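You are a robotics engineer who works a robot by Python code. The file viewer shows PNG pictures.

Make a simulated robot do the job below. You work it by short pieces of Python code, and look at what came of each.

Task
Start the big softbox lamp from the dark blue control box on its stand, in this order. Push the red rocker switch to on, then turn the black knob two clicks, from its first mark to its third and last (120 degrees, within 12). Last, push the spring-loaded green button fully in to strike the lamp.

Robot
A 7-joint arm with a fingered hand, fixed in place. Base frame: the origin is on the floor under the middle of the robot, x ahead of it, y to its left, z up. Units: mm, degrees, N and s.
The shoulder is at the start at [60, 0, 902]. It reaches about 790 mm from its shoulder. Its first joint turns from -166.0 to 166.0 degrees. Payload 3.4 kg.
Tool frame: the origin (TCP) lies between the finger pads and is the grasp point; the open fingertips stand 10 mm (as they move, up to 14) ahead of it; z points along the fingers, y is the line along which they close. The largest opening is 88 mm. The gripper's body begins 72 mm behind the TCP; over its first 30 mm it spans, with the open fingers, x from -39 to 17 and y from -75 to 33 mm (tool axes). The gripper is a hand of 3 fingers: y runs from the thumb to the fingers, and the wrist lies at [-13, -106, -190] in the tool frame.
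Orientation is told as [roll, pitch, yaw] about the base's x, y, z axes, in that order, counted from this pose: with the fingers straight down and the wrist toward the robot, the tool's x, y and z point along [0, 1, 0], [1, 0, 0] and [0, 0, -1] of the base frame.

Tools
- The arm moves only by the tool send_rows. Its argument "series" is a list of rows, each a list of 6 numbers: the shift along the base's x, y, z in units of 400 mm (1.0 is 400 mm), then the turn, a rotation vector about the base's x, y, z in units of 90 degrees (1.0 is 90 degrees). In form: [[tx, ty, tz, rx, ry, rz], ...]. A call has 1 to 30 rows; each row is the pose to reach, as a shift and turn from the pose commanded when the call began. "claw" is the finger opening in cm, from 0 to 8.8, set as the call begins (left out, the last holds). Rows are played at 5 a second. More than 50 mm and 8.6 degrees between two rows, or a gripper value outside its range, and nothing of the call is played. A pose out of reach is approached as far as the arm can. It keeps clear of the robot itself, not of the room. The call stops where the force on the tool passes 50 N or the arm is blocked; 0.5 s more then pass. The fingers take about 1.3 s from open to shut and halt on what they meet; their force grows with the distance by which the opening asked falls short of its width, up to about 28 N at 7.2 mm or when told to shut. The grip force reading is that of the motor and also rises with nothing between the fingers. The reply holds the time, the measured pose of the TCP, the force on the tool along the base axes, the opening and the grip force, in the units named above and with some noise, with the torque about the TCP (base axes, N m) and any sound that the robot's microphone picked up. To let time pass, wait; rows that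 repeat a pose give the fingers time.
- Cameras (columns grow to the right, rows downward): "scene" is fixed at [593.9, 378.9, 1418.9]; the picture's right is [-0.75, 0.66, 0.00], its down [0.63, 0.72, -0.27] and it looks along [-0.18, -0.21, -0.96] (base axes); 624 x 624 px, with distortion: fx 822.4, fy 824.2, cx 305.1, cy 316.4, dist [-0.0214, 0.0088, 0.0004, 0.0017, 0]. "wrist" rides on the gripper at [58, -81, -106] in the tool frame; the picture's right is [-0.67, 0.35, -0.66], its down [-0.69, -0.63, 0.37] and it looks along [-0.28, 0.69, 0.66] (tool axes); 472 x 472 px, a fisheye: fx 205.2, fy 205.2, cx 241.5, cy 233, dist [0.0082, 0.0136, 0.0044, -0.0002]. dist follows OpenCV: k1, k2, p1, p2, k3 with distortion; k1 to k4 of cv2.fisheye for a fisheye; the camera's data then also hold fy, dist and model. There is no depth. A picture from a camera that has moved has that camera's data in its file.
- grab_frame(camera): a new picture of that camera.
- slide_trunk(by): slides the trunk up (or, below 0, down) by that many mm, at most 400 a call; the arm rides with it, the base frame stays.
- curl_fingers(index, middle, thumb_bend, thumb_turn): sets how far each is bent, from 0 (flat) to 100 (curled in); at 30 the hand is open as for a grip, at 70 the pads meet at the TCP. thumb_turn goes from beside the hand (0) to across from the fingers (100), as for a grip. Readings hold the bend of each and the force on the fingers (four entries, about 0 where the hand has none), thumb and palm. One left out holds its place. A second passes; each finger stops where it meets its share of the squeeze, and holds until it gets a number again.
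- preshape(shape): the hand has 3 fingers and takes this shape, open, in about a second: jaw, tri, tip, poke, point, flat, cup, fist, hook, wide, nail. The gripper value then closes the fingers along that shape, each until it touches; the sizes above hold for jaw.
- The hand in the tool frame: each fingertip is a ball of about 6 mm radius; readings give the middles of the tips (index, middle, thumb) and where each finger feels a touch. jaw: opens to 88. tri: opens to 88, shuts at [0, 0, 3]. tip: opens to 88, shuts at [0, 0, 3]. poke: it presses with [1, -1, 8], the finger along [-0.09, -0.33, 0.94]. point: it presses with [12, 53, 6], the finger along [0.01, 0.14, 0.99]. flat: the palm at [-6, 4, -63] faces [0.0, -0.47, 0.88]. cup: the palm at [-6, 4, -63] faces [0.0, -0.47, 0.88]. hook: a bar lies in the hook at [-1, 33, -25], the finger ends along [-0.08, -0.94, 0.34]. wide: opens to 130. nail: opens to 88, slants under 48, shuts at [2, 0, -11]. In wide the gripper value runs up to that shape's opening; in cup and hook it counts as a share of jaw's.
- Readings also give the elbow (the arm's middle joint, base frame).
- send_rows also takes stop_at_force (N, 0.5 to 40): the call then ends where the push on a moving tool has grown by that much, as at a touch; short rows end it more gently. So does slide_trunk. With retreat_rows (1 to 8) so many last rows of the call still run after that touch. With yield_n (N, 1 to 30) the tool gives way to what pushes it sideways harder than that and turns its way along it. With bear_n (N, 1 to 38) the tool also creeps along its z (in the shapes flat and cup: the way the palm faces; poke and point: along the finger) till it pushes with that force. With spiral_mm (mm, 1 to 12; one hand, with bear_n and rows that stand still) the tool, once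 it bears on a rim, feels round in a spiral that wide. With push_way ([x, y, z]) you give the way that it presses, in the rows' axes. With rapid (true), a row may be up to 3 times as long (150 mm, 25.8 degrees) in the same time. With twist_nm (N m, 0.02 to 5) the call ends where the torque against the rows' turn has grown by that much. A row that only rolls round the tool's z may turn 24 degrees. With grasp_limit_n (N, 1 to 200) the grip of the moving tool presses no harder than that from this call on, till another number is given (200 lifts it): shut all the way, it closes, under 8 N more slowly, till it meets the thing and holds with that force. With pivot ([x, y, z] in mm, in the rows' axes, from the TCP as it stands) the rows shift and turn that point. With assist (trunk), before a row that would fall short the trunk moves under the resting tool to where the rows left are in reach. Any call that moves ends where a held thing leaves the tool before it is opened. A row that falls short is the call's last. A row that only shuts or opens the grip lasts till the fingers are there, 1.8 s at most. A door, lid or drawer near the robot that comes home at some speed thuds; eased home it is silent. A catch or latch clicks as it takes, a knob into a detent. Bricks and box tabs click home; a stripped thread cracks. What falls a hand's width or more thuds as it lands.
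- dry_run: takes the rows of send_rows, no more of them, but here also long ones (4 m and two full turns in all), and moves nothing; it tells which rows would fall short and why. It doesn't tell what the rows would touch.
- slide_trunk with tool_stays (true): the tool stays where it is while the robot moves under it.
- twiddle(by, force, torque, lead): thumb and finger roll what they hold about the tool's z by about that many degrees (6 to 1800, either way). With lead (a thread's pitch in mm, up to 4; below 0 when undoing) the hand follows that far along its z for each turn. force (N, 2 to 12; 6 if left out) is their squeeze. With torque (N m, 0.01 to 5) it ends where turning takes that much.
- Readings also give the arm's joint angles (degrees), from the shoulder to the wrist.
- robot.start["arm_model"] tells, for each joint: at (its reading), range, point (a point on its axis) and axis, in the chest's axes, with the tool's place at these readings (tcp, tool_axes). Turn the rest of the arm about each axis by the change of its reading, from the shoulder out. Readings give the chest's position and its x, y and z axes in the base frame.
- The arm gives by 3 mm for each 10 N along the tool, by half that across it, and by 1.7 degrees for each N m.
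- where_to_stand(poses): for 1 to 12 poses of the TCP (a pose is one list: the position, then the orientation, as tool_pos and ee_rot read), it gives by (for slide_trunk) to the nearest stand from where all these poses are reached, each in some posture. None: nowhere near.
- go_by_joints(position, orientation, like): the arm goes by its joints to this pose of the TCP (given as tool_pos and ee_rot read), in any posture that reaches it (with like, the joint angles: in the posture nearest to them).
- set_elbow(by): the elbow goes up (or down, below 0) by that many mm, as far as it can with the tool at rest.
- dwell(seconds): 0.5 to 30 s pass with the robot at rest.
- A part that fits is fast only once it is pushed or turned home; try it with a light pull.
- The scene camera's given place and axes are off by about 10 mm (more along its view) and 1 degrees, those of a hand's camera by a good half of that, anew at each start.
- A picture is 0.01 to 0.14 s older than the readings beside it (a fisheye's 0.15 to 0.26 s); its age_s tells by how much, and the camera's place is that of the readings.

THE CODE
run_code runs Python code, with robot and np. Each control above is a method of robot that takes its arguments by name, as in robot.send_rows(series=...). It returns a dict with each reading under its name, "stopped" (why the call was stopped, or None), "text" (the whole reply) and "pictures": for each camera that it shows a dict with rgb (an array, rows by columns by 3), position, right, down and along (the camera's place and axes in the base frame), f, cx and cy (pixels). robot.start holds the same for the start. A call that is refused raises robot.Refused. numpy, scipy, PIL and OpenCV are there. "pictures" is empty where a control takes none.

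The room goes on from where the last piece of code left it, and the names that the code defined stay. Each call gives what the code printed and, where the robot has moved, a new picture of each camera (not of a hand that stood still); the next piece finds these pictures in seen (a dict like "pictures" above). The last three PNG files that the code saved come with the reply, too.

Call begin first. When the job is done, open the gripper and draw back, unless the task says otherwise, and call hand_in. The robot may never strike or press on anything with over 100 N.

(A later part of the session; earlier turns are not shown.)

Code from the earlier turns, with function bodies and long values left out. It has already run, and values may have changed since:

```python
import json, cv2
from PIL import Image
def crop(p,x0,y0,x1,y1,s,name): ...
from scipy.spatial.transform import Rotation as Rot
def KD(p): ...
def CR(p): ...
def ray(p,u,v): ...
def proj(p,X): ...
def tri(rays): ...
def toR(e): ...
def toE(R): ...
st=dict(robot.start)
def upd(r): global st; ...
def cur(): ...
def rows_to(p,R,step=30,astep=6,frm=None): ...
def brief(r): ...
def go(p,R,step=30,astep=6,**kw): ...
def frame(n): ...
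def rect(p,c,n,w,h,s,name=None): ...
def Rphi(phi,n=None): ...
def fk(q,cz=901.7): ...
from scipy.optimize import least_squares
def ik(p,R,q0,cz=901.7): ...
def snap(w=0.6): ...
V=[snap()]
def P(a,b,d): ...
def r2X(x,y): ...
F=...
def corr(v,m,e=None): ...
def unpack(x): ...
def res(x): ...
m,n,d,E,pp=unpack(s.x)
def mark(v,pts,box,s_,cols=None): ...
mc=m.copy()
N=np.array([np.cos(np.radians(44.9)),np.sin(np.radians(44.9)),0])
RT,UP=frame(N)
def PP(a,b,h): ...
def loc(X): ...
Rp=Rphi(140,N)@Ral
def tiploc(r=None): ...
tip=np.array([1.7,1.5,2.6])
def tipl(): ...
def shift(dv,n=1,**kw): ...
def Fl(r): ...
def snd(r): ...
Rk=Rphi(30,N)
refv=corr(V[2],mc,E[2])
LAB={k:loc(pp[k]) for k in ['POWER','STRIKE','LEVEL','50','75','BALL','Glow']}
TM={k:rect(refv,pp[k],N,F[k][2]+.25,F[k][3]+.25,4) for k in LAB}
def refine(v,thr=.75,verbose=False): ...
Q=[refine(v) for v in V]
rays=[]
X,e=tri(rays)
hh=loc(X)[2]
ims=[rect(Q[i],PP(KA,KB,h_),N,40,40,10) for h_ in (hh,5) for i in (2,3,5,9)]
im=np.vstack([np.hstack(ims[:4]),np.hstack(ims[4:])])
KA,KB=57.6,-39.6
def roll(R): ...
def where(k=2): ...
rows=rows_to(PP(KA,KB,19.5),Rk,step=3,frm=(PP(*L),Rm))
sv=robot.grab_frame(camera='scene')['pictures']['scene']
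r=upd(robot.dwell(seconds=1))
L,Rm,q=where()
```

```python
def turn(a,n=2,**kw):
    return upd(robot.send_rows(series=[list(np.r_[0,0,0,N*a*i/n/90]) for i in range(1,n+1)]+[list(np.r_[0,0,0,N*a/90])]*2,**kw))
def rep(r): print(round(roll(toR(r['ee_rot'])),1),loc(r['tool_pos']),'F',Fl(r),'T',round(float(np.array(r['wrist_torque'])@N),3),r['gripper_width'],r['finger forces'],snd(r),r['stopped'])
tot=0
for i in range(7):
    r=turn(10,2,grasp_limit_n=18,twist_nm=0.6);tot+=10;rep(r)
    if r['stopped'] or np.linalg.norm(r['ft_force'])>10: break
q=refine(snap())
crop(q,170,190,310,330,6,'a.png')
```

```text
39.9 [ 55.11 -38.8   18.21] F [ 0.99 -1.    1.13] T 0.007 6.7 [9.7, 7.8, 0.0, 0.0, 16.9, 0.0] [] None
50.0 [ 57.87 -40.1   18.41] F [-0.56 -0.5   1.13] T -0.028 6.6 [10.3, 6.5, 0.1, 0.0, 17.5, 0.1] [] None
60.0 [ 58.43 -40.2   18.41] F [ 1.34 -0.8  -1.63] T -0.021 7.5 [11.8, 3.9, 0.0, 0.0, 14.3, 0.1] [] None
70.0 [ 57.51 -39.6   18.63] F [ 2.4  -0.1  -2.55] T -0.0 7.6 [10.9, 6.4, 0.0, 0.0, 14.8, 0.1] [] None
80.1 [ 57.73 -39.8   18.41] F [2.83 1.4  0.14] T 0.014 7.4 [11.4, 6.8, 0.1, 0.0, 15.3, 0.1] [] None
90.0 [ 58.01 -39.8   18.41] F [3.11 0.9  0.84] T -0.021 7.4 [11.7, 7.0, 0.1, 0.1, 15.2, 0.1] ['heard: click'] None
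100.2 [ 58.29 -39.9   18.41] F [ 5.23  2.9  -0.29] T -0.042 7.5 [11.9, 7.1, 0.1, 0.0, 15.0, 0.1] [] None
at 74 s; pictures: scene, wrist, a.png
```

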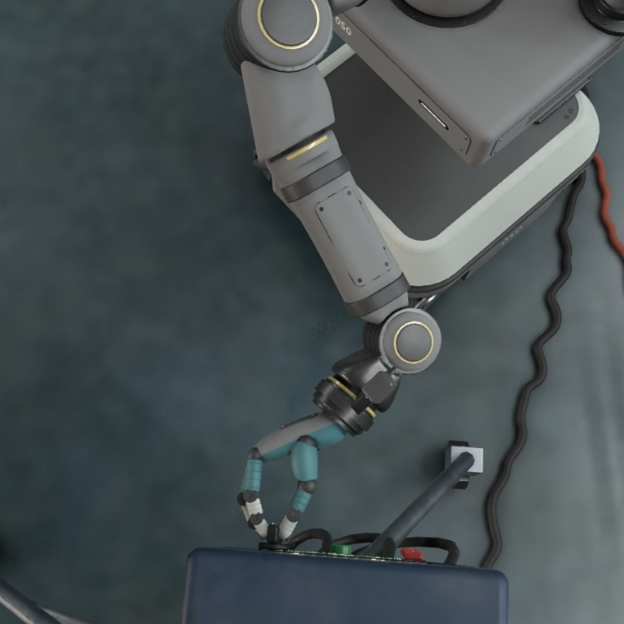

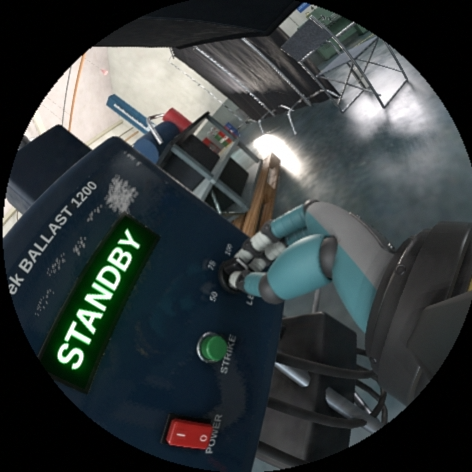

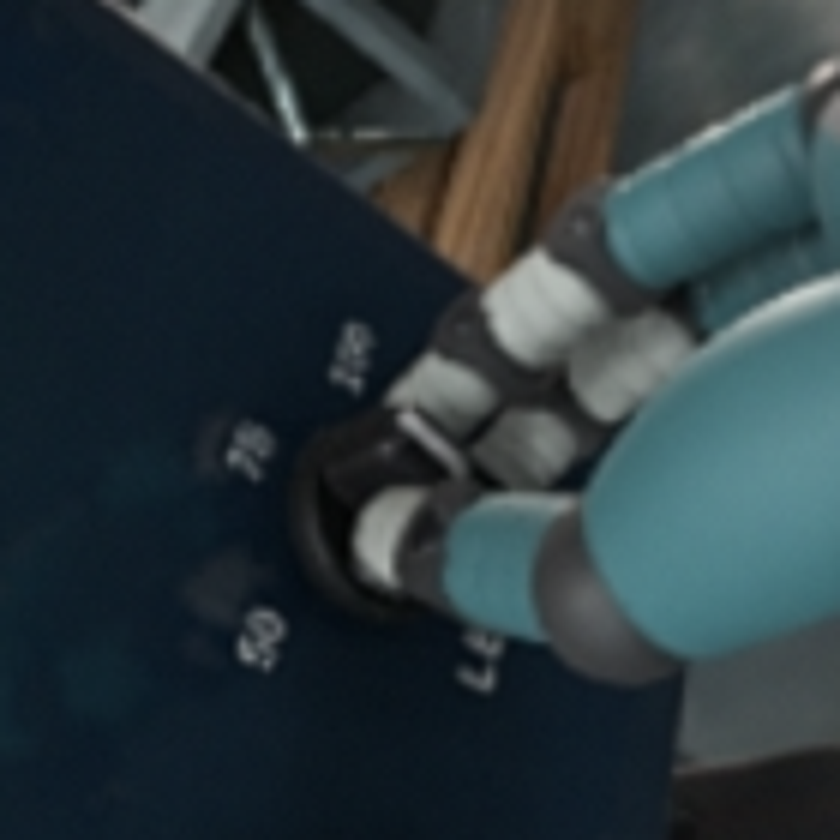

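```python
for i in range(5):
    f=Fl(st);dv=(RT*f[0]+UP*f[1])*0.12
    rows=[list(np.r_[dv*k/2/400,N*10*k/2/90]) for k in (1,2,2,2)]
    r=upd(robot.send_rows(series=rows,twist_nm=0.4));tot+=10;rep(r)
    if r['stopped'] or np.linalg.norm(r['ft_force'])>12: break
q=refine(snap());rep(st);print(tot)
crop(q,170,190,310,330,6,'a.png')
```

```text
110.1 [ 58.36 -38.6   17.78] F [1.84 0.   1.84] T 0.007 7.2 [12.4, 5.8, 0.0, 0.0, 16.0, 0.0] [] None
119.8 [ 58.86 -38.5   17.85] F [ 1.98 -0.7   1.13] T -0.035 7.2 [11.3, 7.0, 0.0, 0.0, 16.1, 0.1] [] None
130.0 [ 59.78 -39.2   18.48] F [ 4.38 -1.2  -0.86] T -0.007 7.2 [11.9, 7.3, 0.1, 0.0, 14.8, 0.1] [] None
140.0 [ 60.2  -39.3   18.34] F [ 2.19 -2.3   1.48] T 0.035 7.2 [11.7, 7.0, 0.1, 0.0, 15.1, 0.1] [] None
149.7 [ 60.48 -39.5   18.48] F [ 3.18 -1.9  -0.64] T -0.0 7.1 [11.1, 7.2, 0.1, 0.0, 15.4, 0.0] ['heard: click'] None
149.7 [ 60.48 -39.5   18.48] F [ 1.7  -2.3  -0.29] T -0.021 7.1 [11.1, 7.1, 0.0, 0.0, 15.3, 0.0] [] None
120
at 80 s; pictures: scene, wrist, a.png
```

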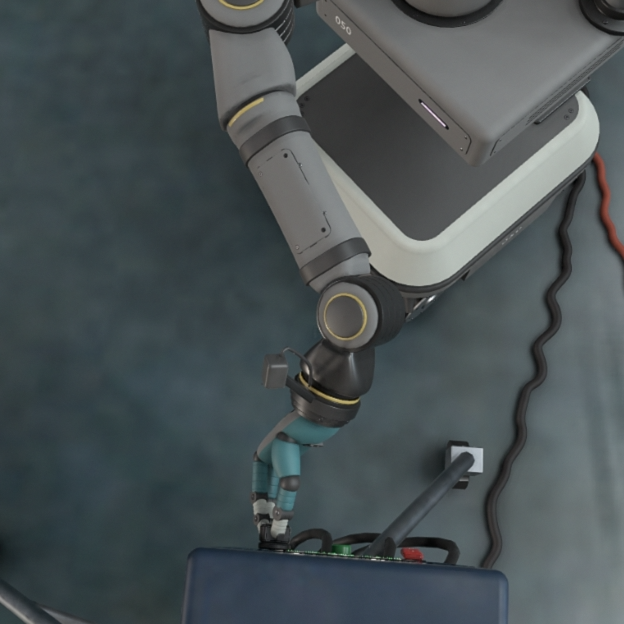

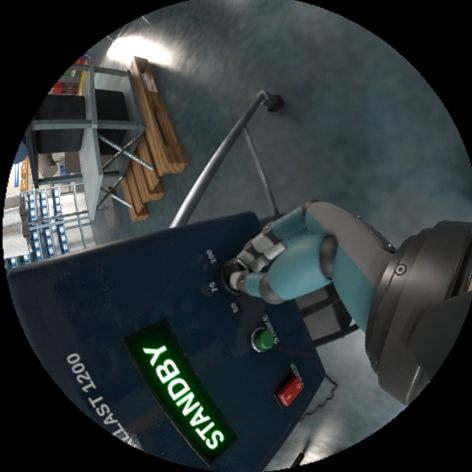

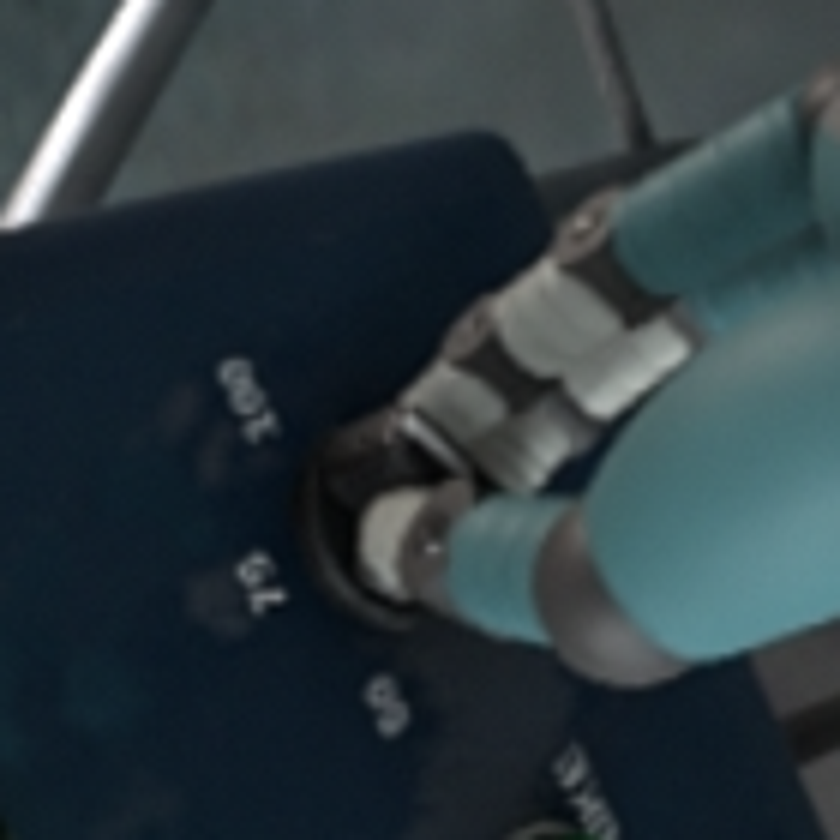

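```python
r=upd(robot.send_rows(series=[[0]*6]*4,claw=3.2));rep(r)
r=shift(-N*60,8);rep(r)
q=refine(snap())
def pointer(q):
    c=(KA+7.7,KB+4.5)
    im=rect(q,PP(*c,23.5),N,18,14,8).astype(float).mean(2)
    w=np.clip(im-(im.max()+np.median(im))/2,0,None);yy,xx=np.mgrid[:w.shape[0],:w.shape[1]]
    C=np.cov(np.stack([xx.ravel(),yy.ravel()]),aweights=w.ravel());ev,evec=np.linalg.eigh(C)
    cx,cy=(w*xx).sum()/w.sum(),(w*yy).sum()/w.sum()
    return 90+np.degrees(np.arctan(evec[1,1]/evec[0,1])),(c[0]+(cx-72)/8,c[1]-(cy-56)/8)
print(pointer(q))
rect(q,PP(KA,KB,23.5),N,90,90,9,'a.png');
```

```text
150.1 [ 59.85 -39.2   19.12] F [ 0.64 -0.7  -0.07] T -0.028 32.1 [0.1, 0.1, 0.1, 0.0, 0.0, 0.0] [] None
150.0 [ 58.54 -40.6   79.22] F [-0.07  0.   -0.78] T 0.035 32.1 [0.1, 0.0, 0.0, 0.0, 0.0, 0.0] [] None
(np.float64(59.105276861303494), (np.float64(66.77797335168887), np.float64(-34.87466672051583)))
at 84 s; pictures: scene, wrist, a.png
```

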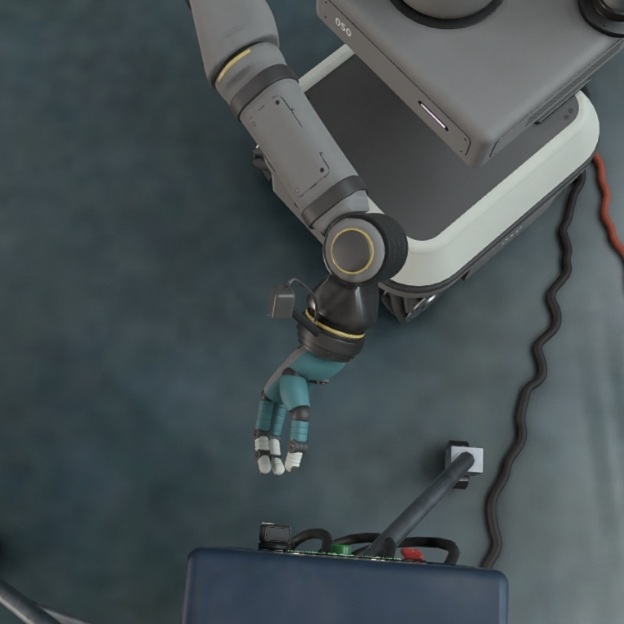

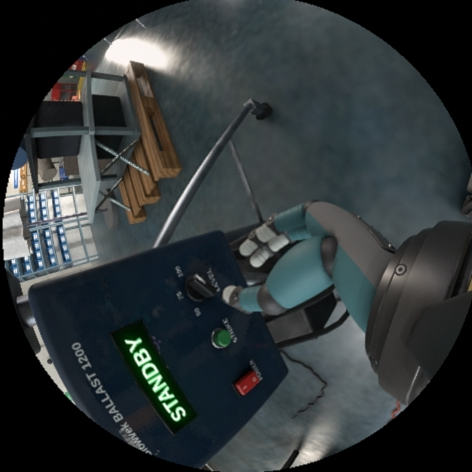

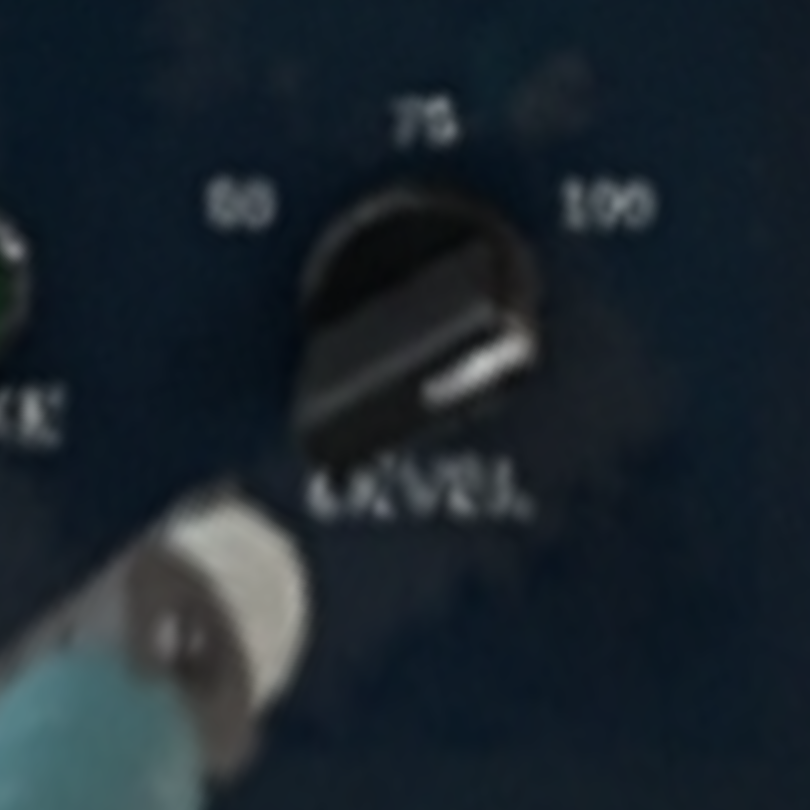

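```python
upd(robot.send_rows(series=[[0]*6],grasp_limit_n=200))
r=upd(robot.preshape(shape='poke'));print(r['fingertips'])
BA,BB=-3.3,-39.7
go(PP(BA,BB,50)-Rp@tip,Rp,step=15,astep=5)
L,Rm,q=where();tl=loc(PP(*L)+Rm@tip);print(tl)
shift(PP(BA,BB,26)-PP(*tl),6,stop_at_force=3);print(st['stopped'])
L,Rm,q=where();tl=loc(PP(*L)+Rm@tip);print(tl,st['fingertips'])
im=mark(q,[(proj(q,PP(BA,BB,11))[0],(255,255,0),1),(proj(q,PP(*tl))[0],(0,255,0),7.5)],(180,220,290,330),8);Image.fromarray(im).save('a.png')
sv=robot.grab_frame(camera='scene')['pictures']['scene'];crop(sv,260,470,400,580,7,'b.png')
```

```text
[[1.1, 3.5, 2.8], [-7.8, -2.6, -35.3], [10.2, 3.0, -31.8]]
{'time_s': 87.8, 'tool_pos': [542.3, 370.2, 642.5], 'ee_rot': [73.3, 47.0, -74.0], 'ft_force': [-0.5, -0.1, -0.9], 'wrist_torque': [0.0, -0.03, -0.01], 'gripper_width': 0.0, 'joint angles': [-3.1, 88.4, 83.7, 87.0, 38.5, -87.5, 41.5], 'elbow': [317.4, 47.3, 780.6], 'stopped': None}
vis [ -6.11 -37.1   50.88] read [ -5.64 -37.3   50.84] roll 141.0 tilt [ 16.15 -10.97] 4
[ -3.2  -37.59  49.08]
None
vis [ -5.41 -39.78  29.93] read [ -6.04 -41.5   28.85] roll 140.9 tilt [ 16.19 -10.97] 4
[ -2.5  -40.26  28.13] [[1.2, -0.1, 2.2], [-7.9, -3.3, -39.6], [5.5, -3.1, -34.6]]
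at 92 s; pictures: scene, wrist, a.png, b.png
```

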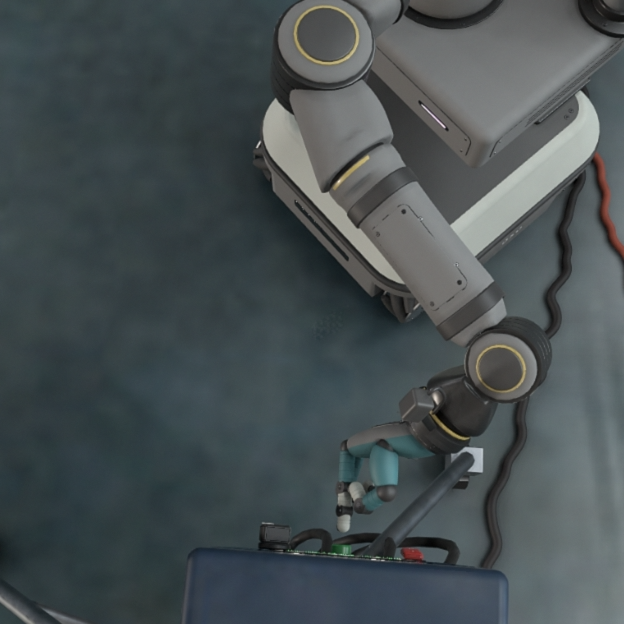

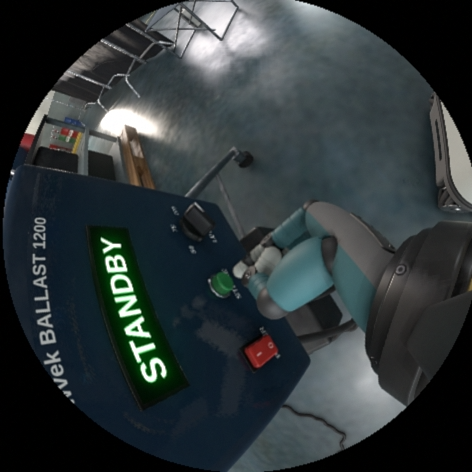

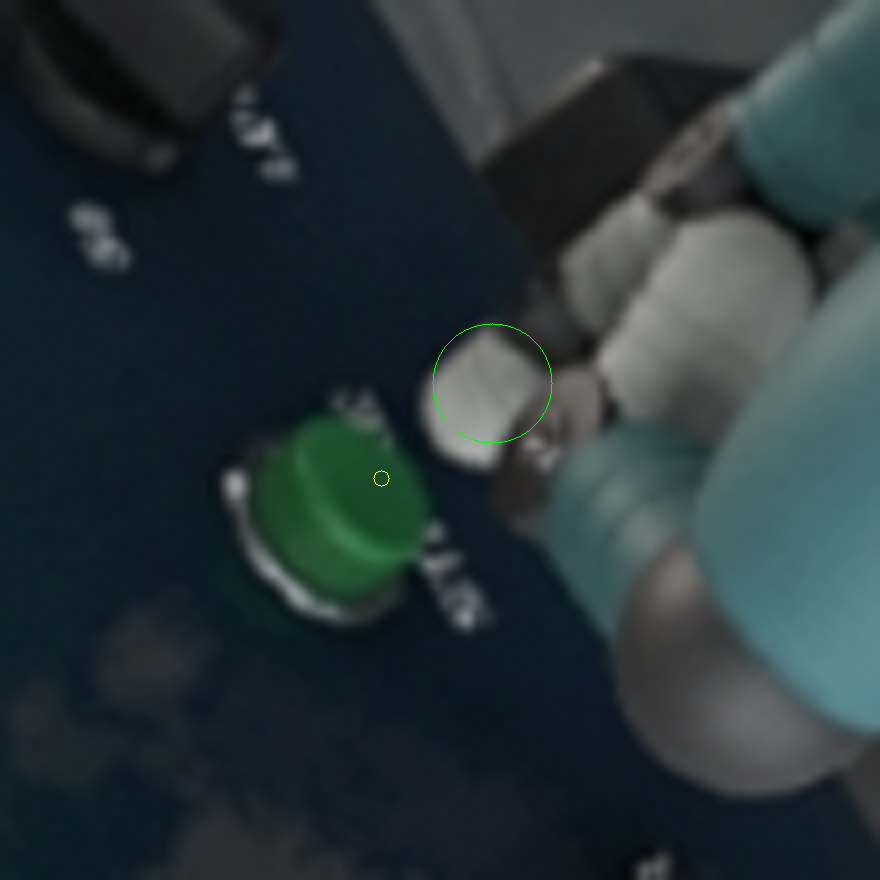

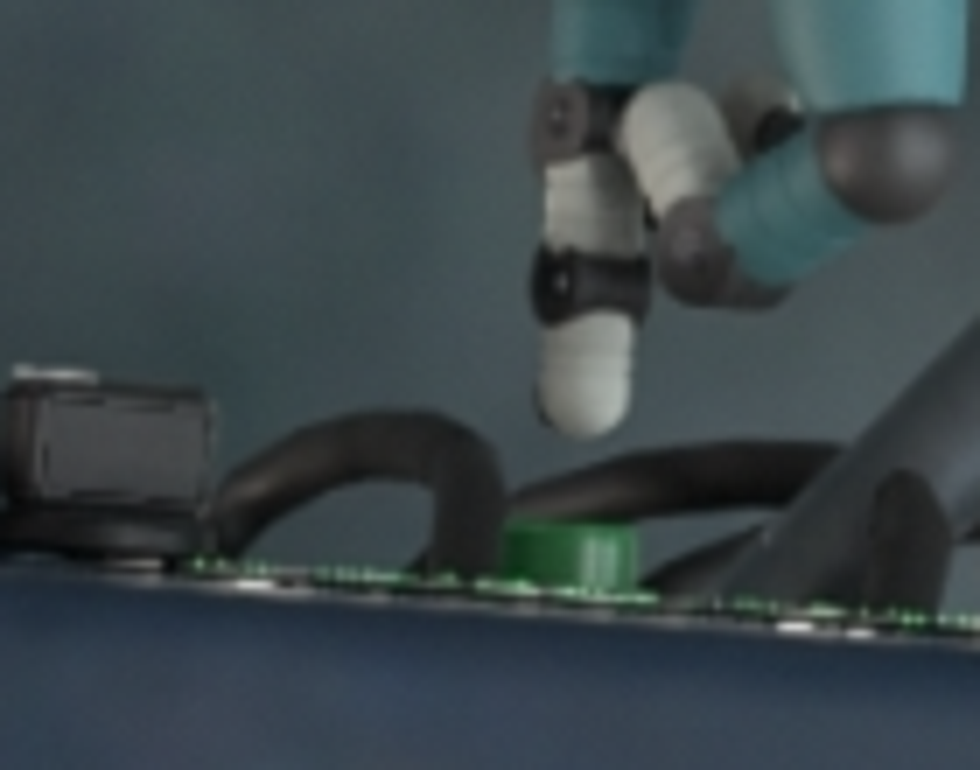

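```python
shift(N*9+RT*.5,4,stop_at_force=3);print(st['stopped'],tipl())
for i in range(16):
    r=shift(N*1.0,1);s1=snd(r);stp=r['stopped']
    r=upd(robot.dwell(seconds=.5));print(i,tipl(),Fl(r),r['finger forces'],s1,snd(r),stp)
    if r['finger forces'][0]>11 or Fl(r)[2]>13 or stp: break
q=refine(snap());crop(q,180,220,290,330,8,'a.png')
sv=robot.grab_frame(camera='scene')['pictures']['scene'];crop(sv,260,470,400,580,7,'b.png')
```

```text
None [ -3.01 -40.39  18.7 ]
0 [ -2.66 -40.89  15.66] [ 0.78 -0.9   0.21] [0.0, 0.0, 0.0, 0.1, 0.0, 0.1] [] [] None
1 [ -1.67 -40.79  14.95] [ 0.07  0.4  -0.92] [0.1, 0.1, 0.0, 0.1, 0.1, 0.0] [] [] None
2 [ -3.02 -39.89  14.6 ] [-0.42  0.    1.27] [0.7, 0.0, 0.1, 0.1, 0.0, 0.1] [] [] None
3 [ -3.09 -39.79  14.53] [-0.35 -0.6   1.34] [0.7, 0.0, 0.1, 0.0, 0.0, 0.0] [] [] None
4 [ -2.31 -41.09  12.9 ] [0.29 0.2  1.41] [1.1, 0.0, 0.0, 0.1, 0.0, 0.0] [] [] None
5 [ -2.17 -40.49  10.92] [-0.42  0.5   2.4 ] [1.8, 0.0, 0.1, 0.0, 0.1, 0.0] ['heard: click'] [] None
6 [ -3.1  -41.29  10.57] [-0.92  0.3   1.49] [1.9, 0.0, 0.1, 0.0, 0.0, 0.1] [] [] None
7 [ -1.4  -40.69  11.55] [-0.92 -0.8   1.2 ] [2.4, 0.1, 0.0, 0.1, 0.1, 0.0] [] [] None
8 [ -1.32 -40.39  11.21] [-1.48 -0.8   3.89] [3.7, 0.0, 0.0, 0.0, 0.0, 0.0] [] [] None
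9 [ -1.68 -39.89  10.01] [0.72 0.2  7.49] [7.1, 0.0, 0.0, 0.0, 0.0, 0.0] [] [] None
10 [ -1.6  -39.89   9.94] [ 0.37  1.6  10.25] [10.3, 0.1, 0.0, 0.0, 0.0, 0.1] [] [] None
11 [ -3.02 -40.59   8.53] [-0.47 -0.1  12.23] [12.8, 0.1, 0.1, 0.0, 0.1, 0.0] [] [] None
at 106 s; pictures: scene, wrist, a.png, b.png
```

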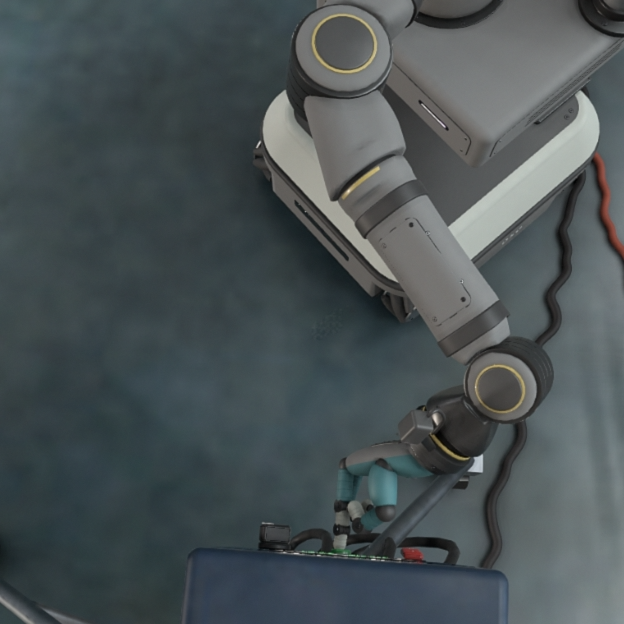

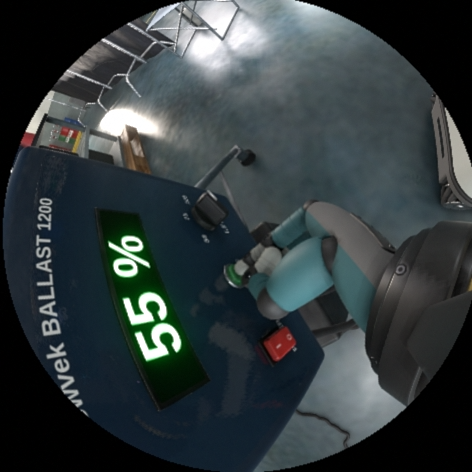

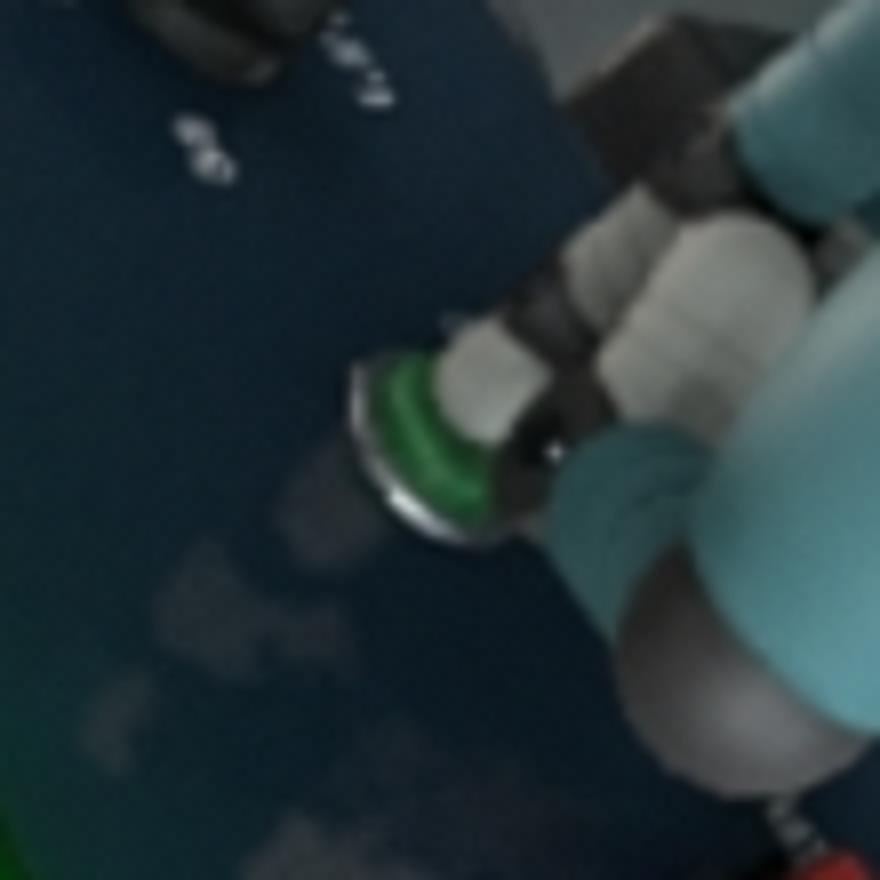

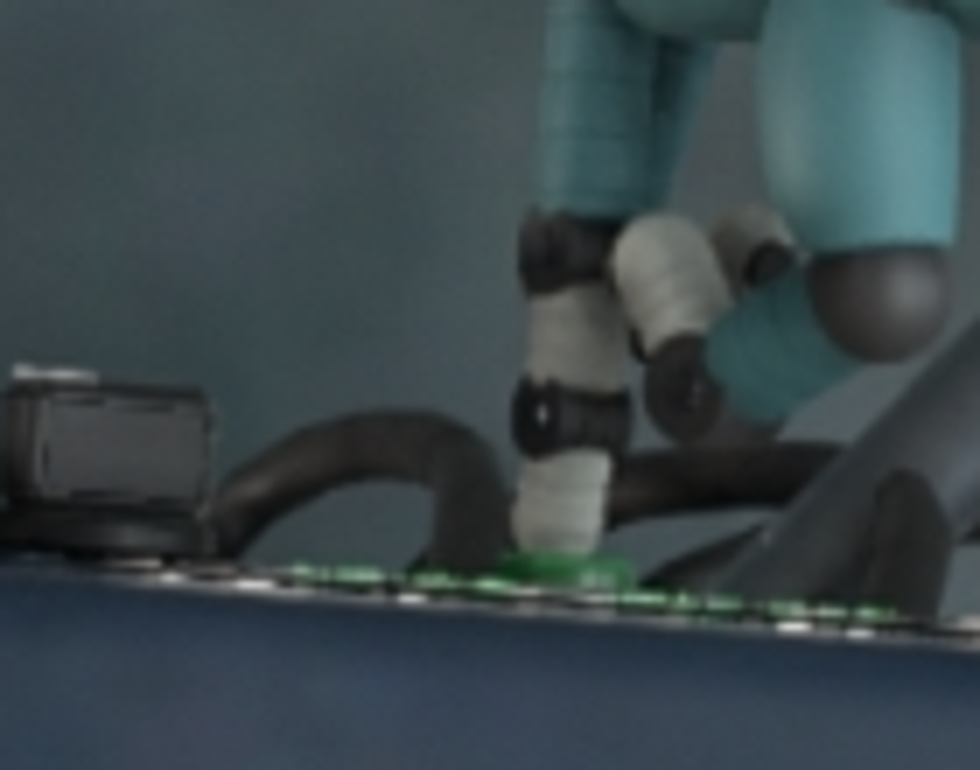

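```python
r=shift(-N*70,8);rep(r)
ims=[]
for i in range(4):
    q=refine(snap(.5 if i==0 else 4));print(st['time_s'],snd(st));ims.append(rect(q,PP(0,0,0),N,240,200,2.5))
Image.fromarray(np.vstack([np.hstack(ims[:2]),np.hstack(ims[2:])])).save('a.png')
```

```text
140.6 [ -7.65 -38.8   76.37] F [ 0.35 -0.3  -0.5 ] T -0.007 0.0 [0.0, 0.1, 0.0, 0.0, 0.0, 0.1] [] None
108.7 []
112.7 []
116.7 []
120.7 []
at 121 s; pictures: scene, wrist, a.png
```

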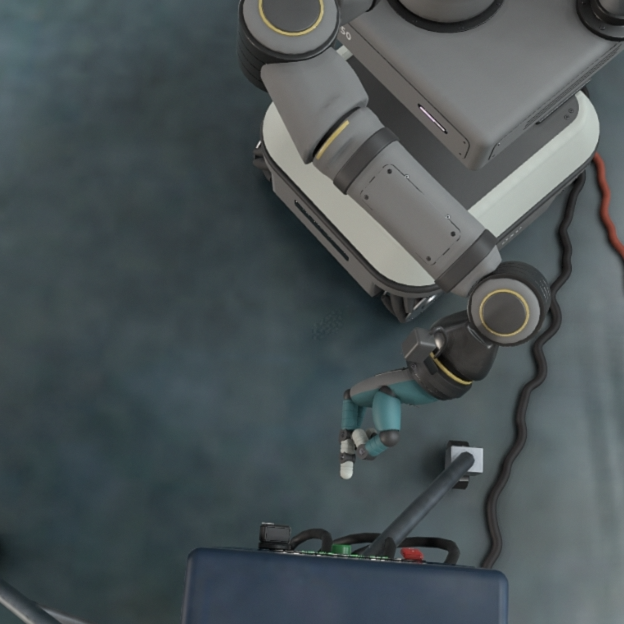

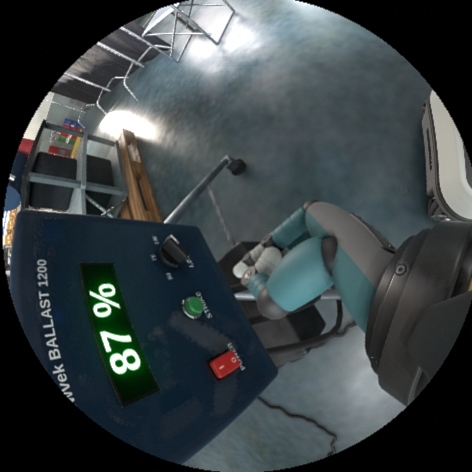

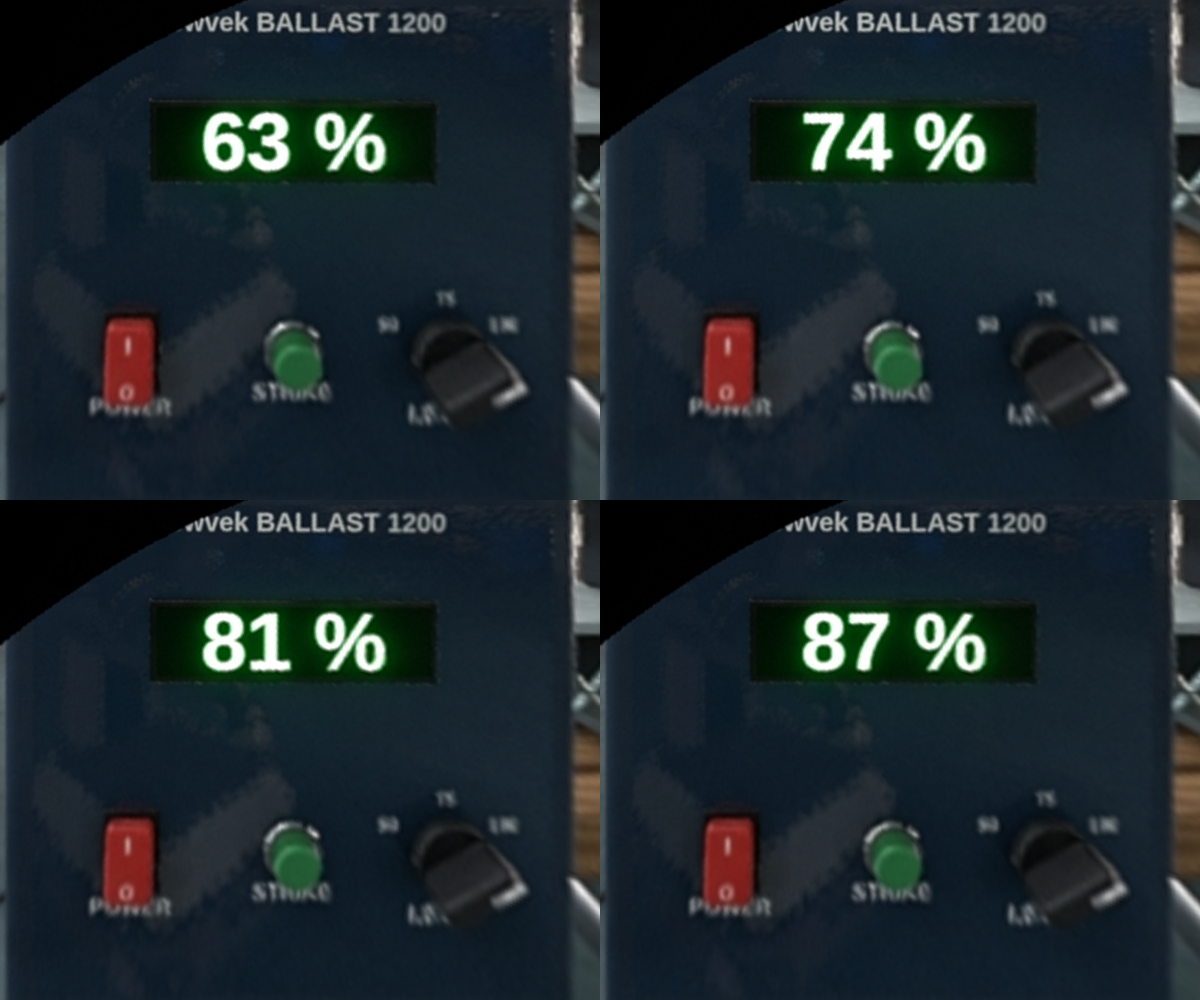

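```python
tg=PP(60,-20,160)
print(robot.dry_run(series=rows_to(tg,Rphi(90,N)))['text'])
go(tg,Rphi(90,N))
r=upd(robot.preshape(shape='jaw'));r=upd(robot.send_rows(series=[[0]*6]*3,claw=8.8));print(r['gripper_width'])
upd(robot.dwell(seconds=30))
q=refine(snap(5));print(q['e'],pointer(q),st['time_s'])
rect(q,PP(0,0,0),N,240,200,4,'a.png');
```

```text
every row is in reach
fingertips at the last pose, as now bent (base frame): [[515.0, 245.0, 660.0], [482.0, 219.0, 650.0], [486.0, 222.0, 663.0]]
{'time_s': 123.0, 'tool_pos': [512.6, 243.3, 659.2], 'ee_rot': [89.7, 0.3, -44.8], 'ft_force': [0.2, 0.4, -0.8], 'wrist_torque': [-0.01, 0.0, 0.02], 'gripper_width': 0.0, 'joint angles': [18.4, 67.3, 54.2, 124.6, 1.3, -90.1, 41.7], 'elbow': [303.3, -51.7, 853.3], 'stopped': None}
82.5
[ 0.51 -0.58 -1.39 -0.1   0.1  -0.08] (np.float64(58.9704550196668), (np.float64(66.59953779348842), np.float64(-35.13194676677962))) 159.8
at 160 s; pictures: scene, wrist, a.png
```

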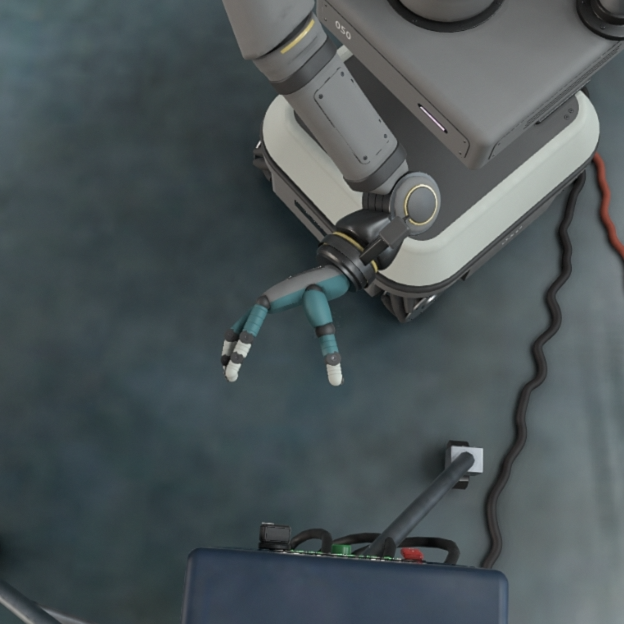

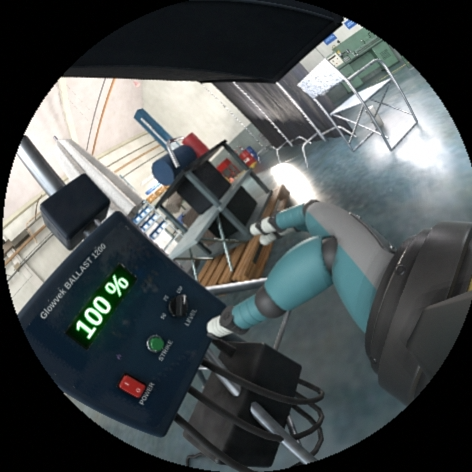

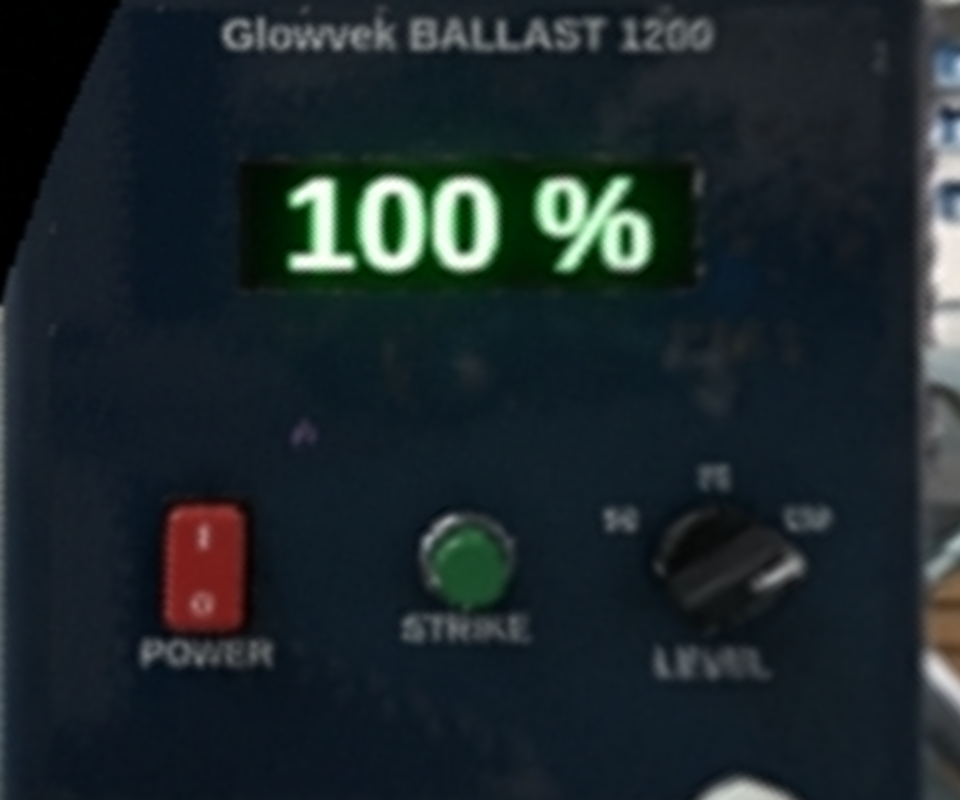

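Request:
hand_in()

```text
Handed in.
```

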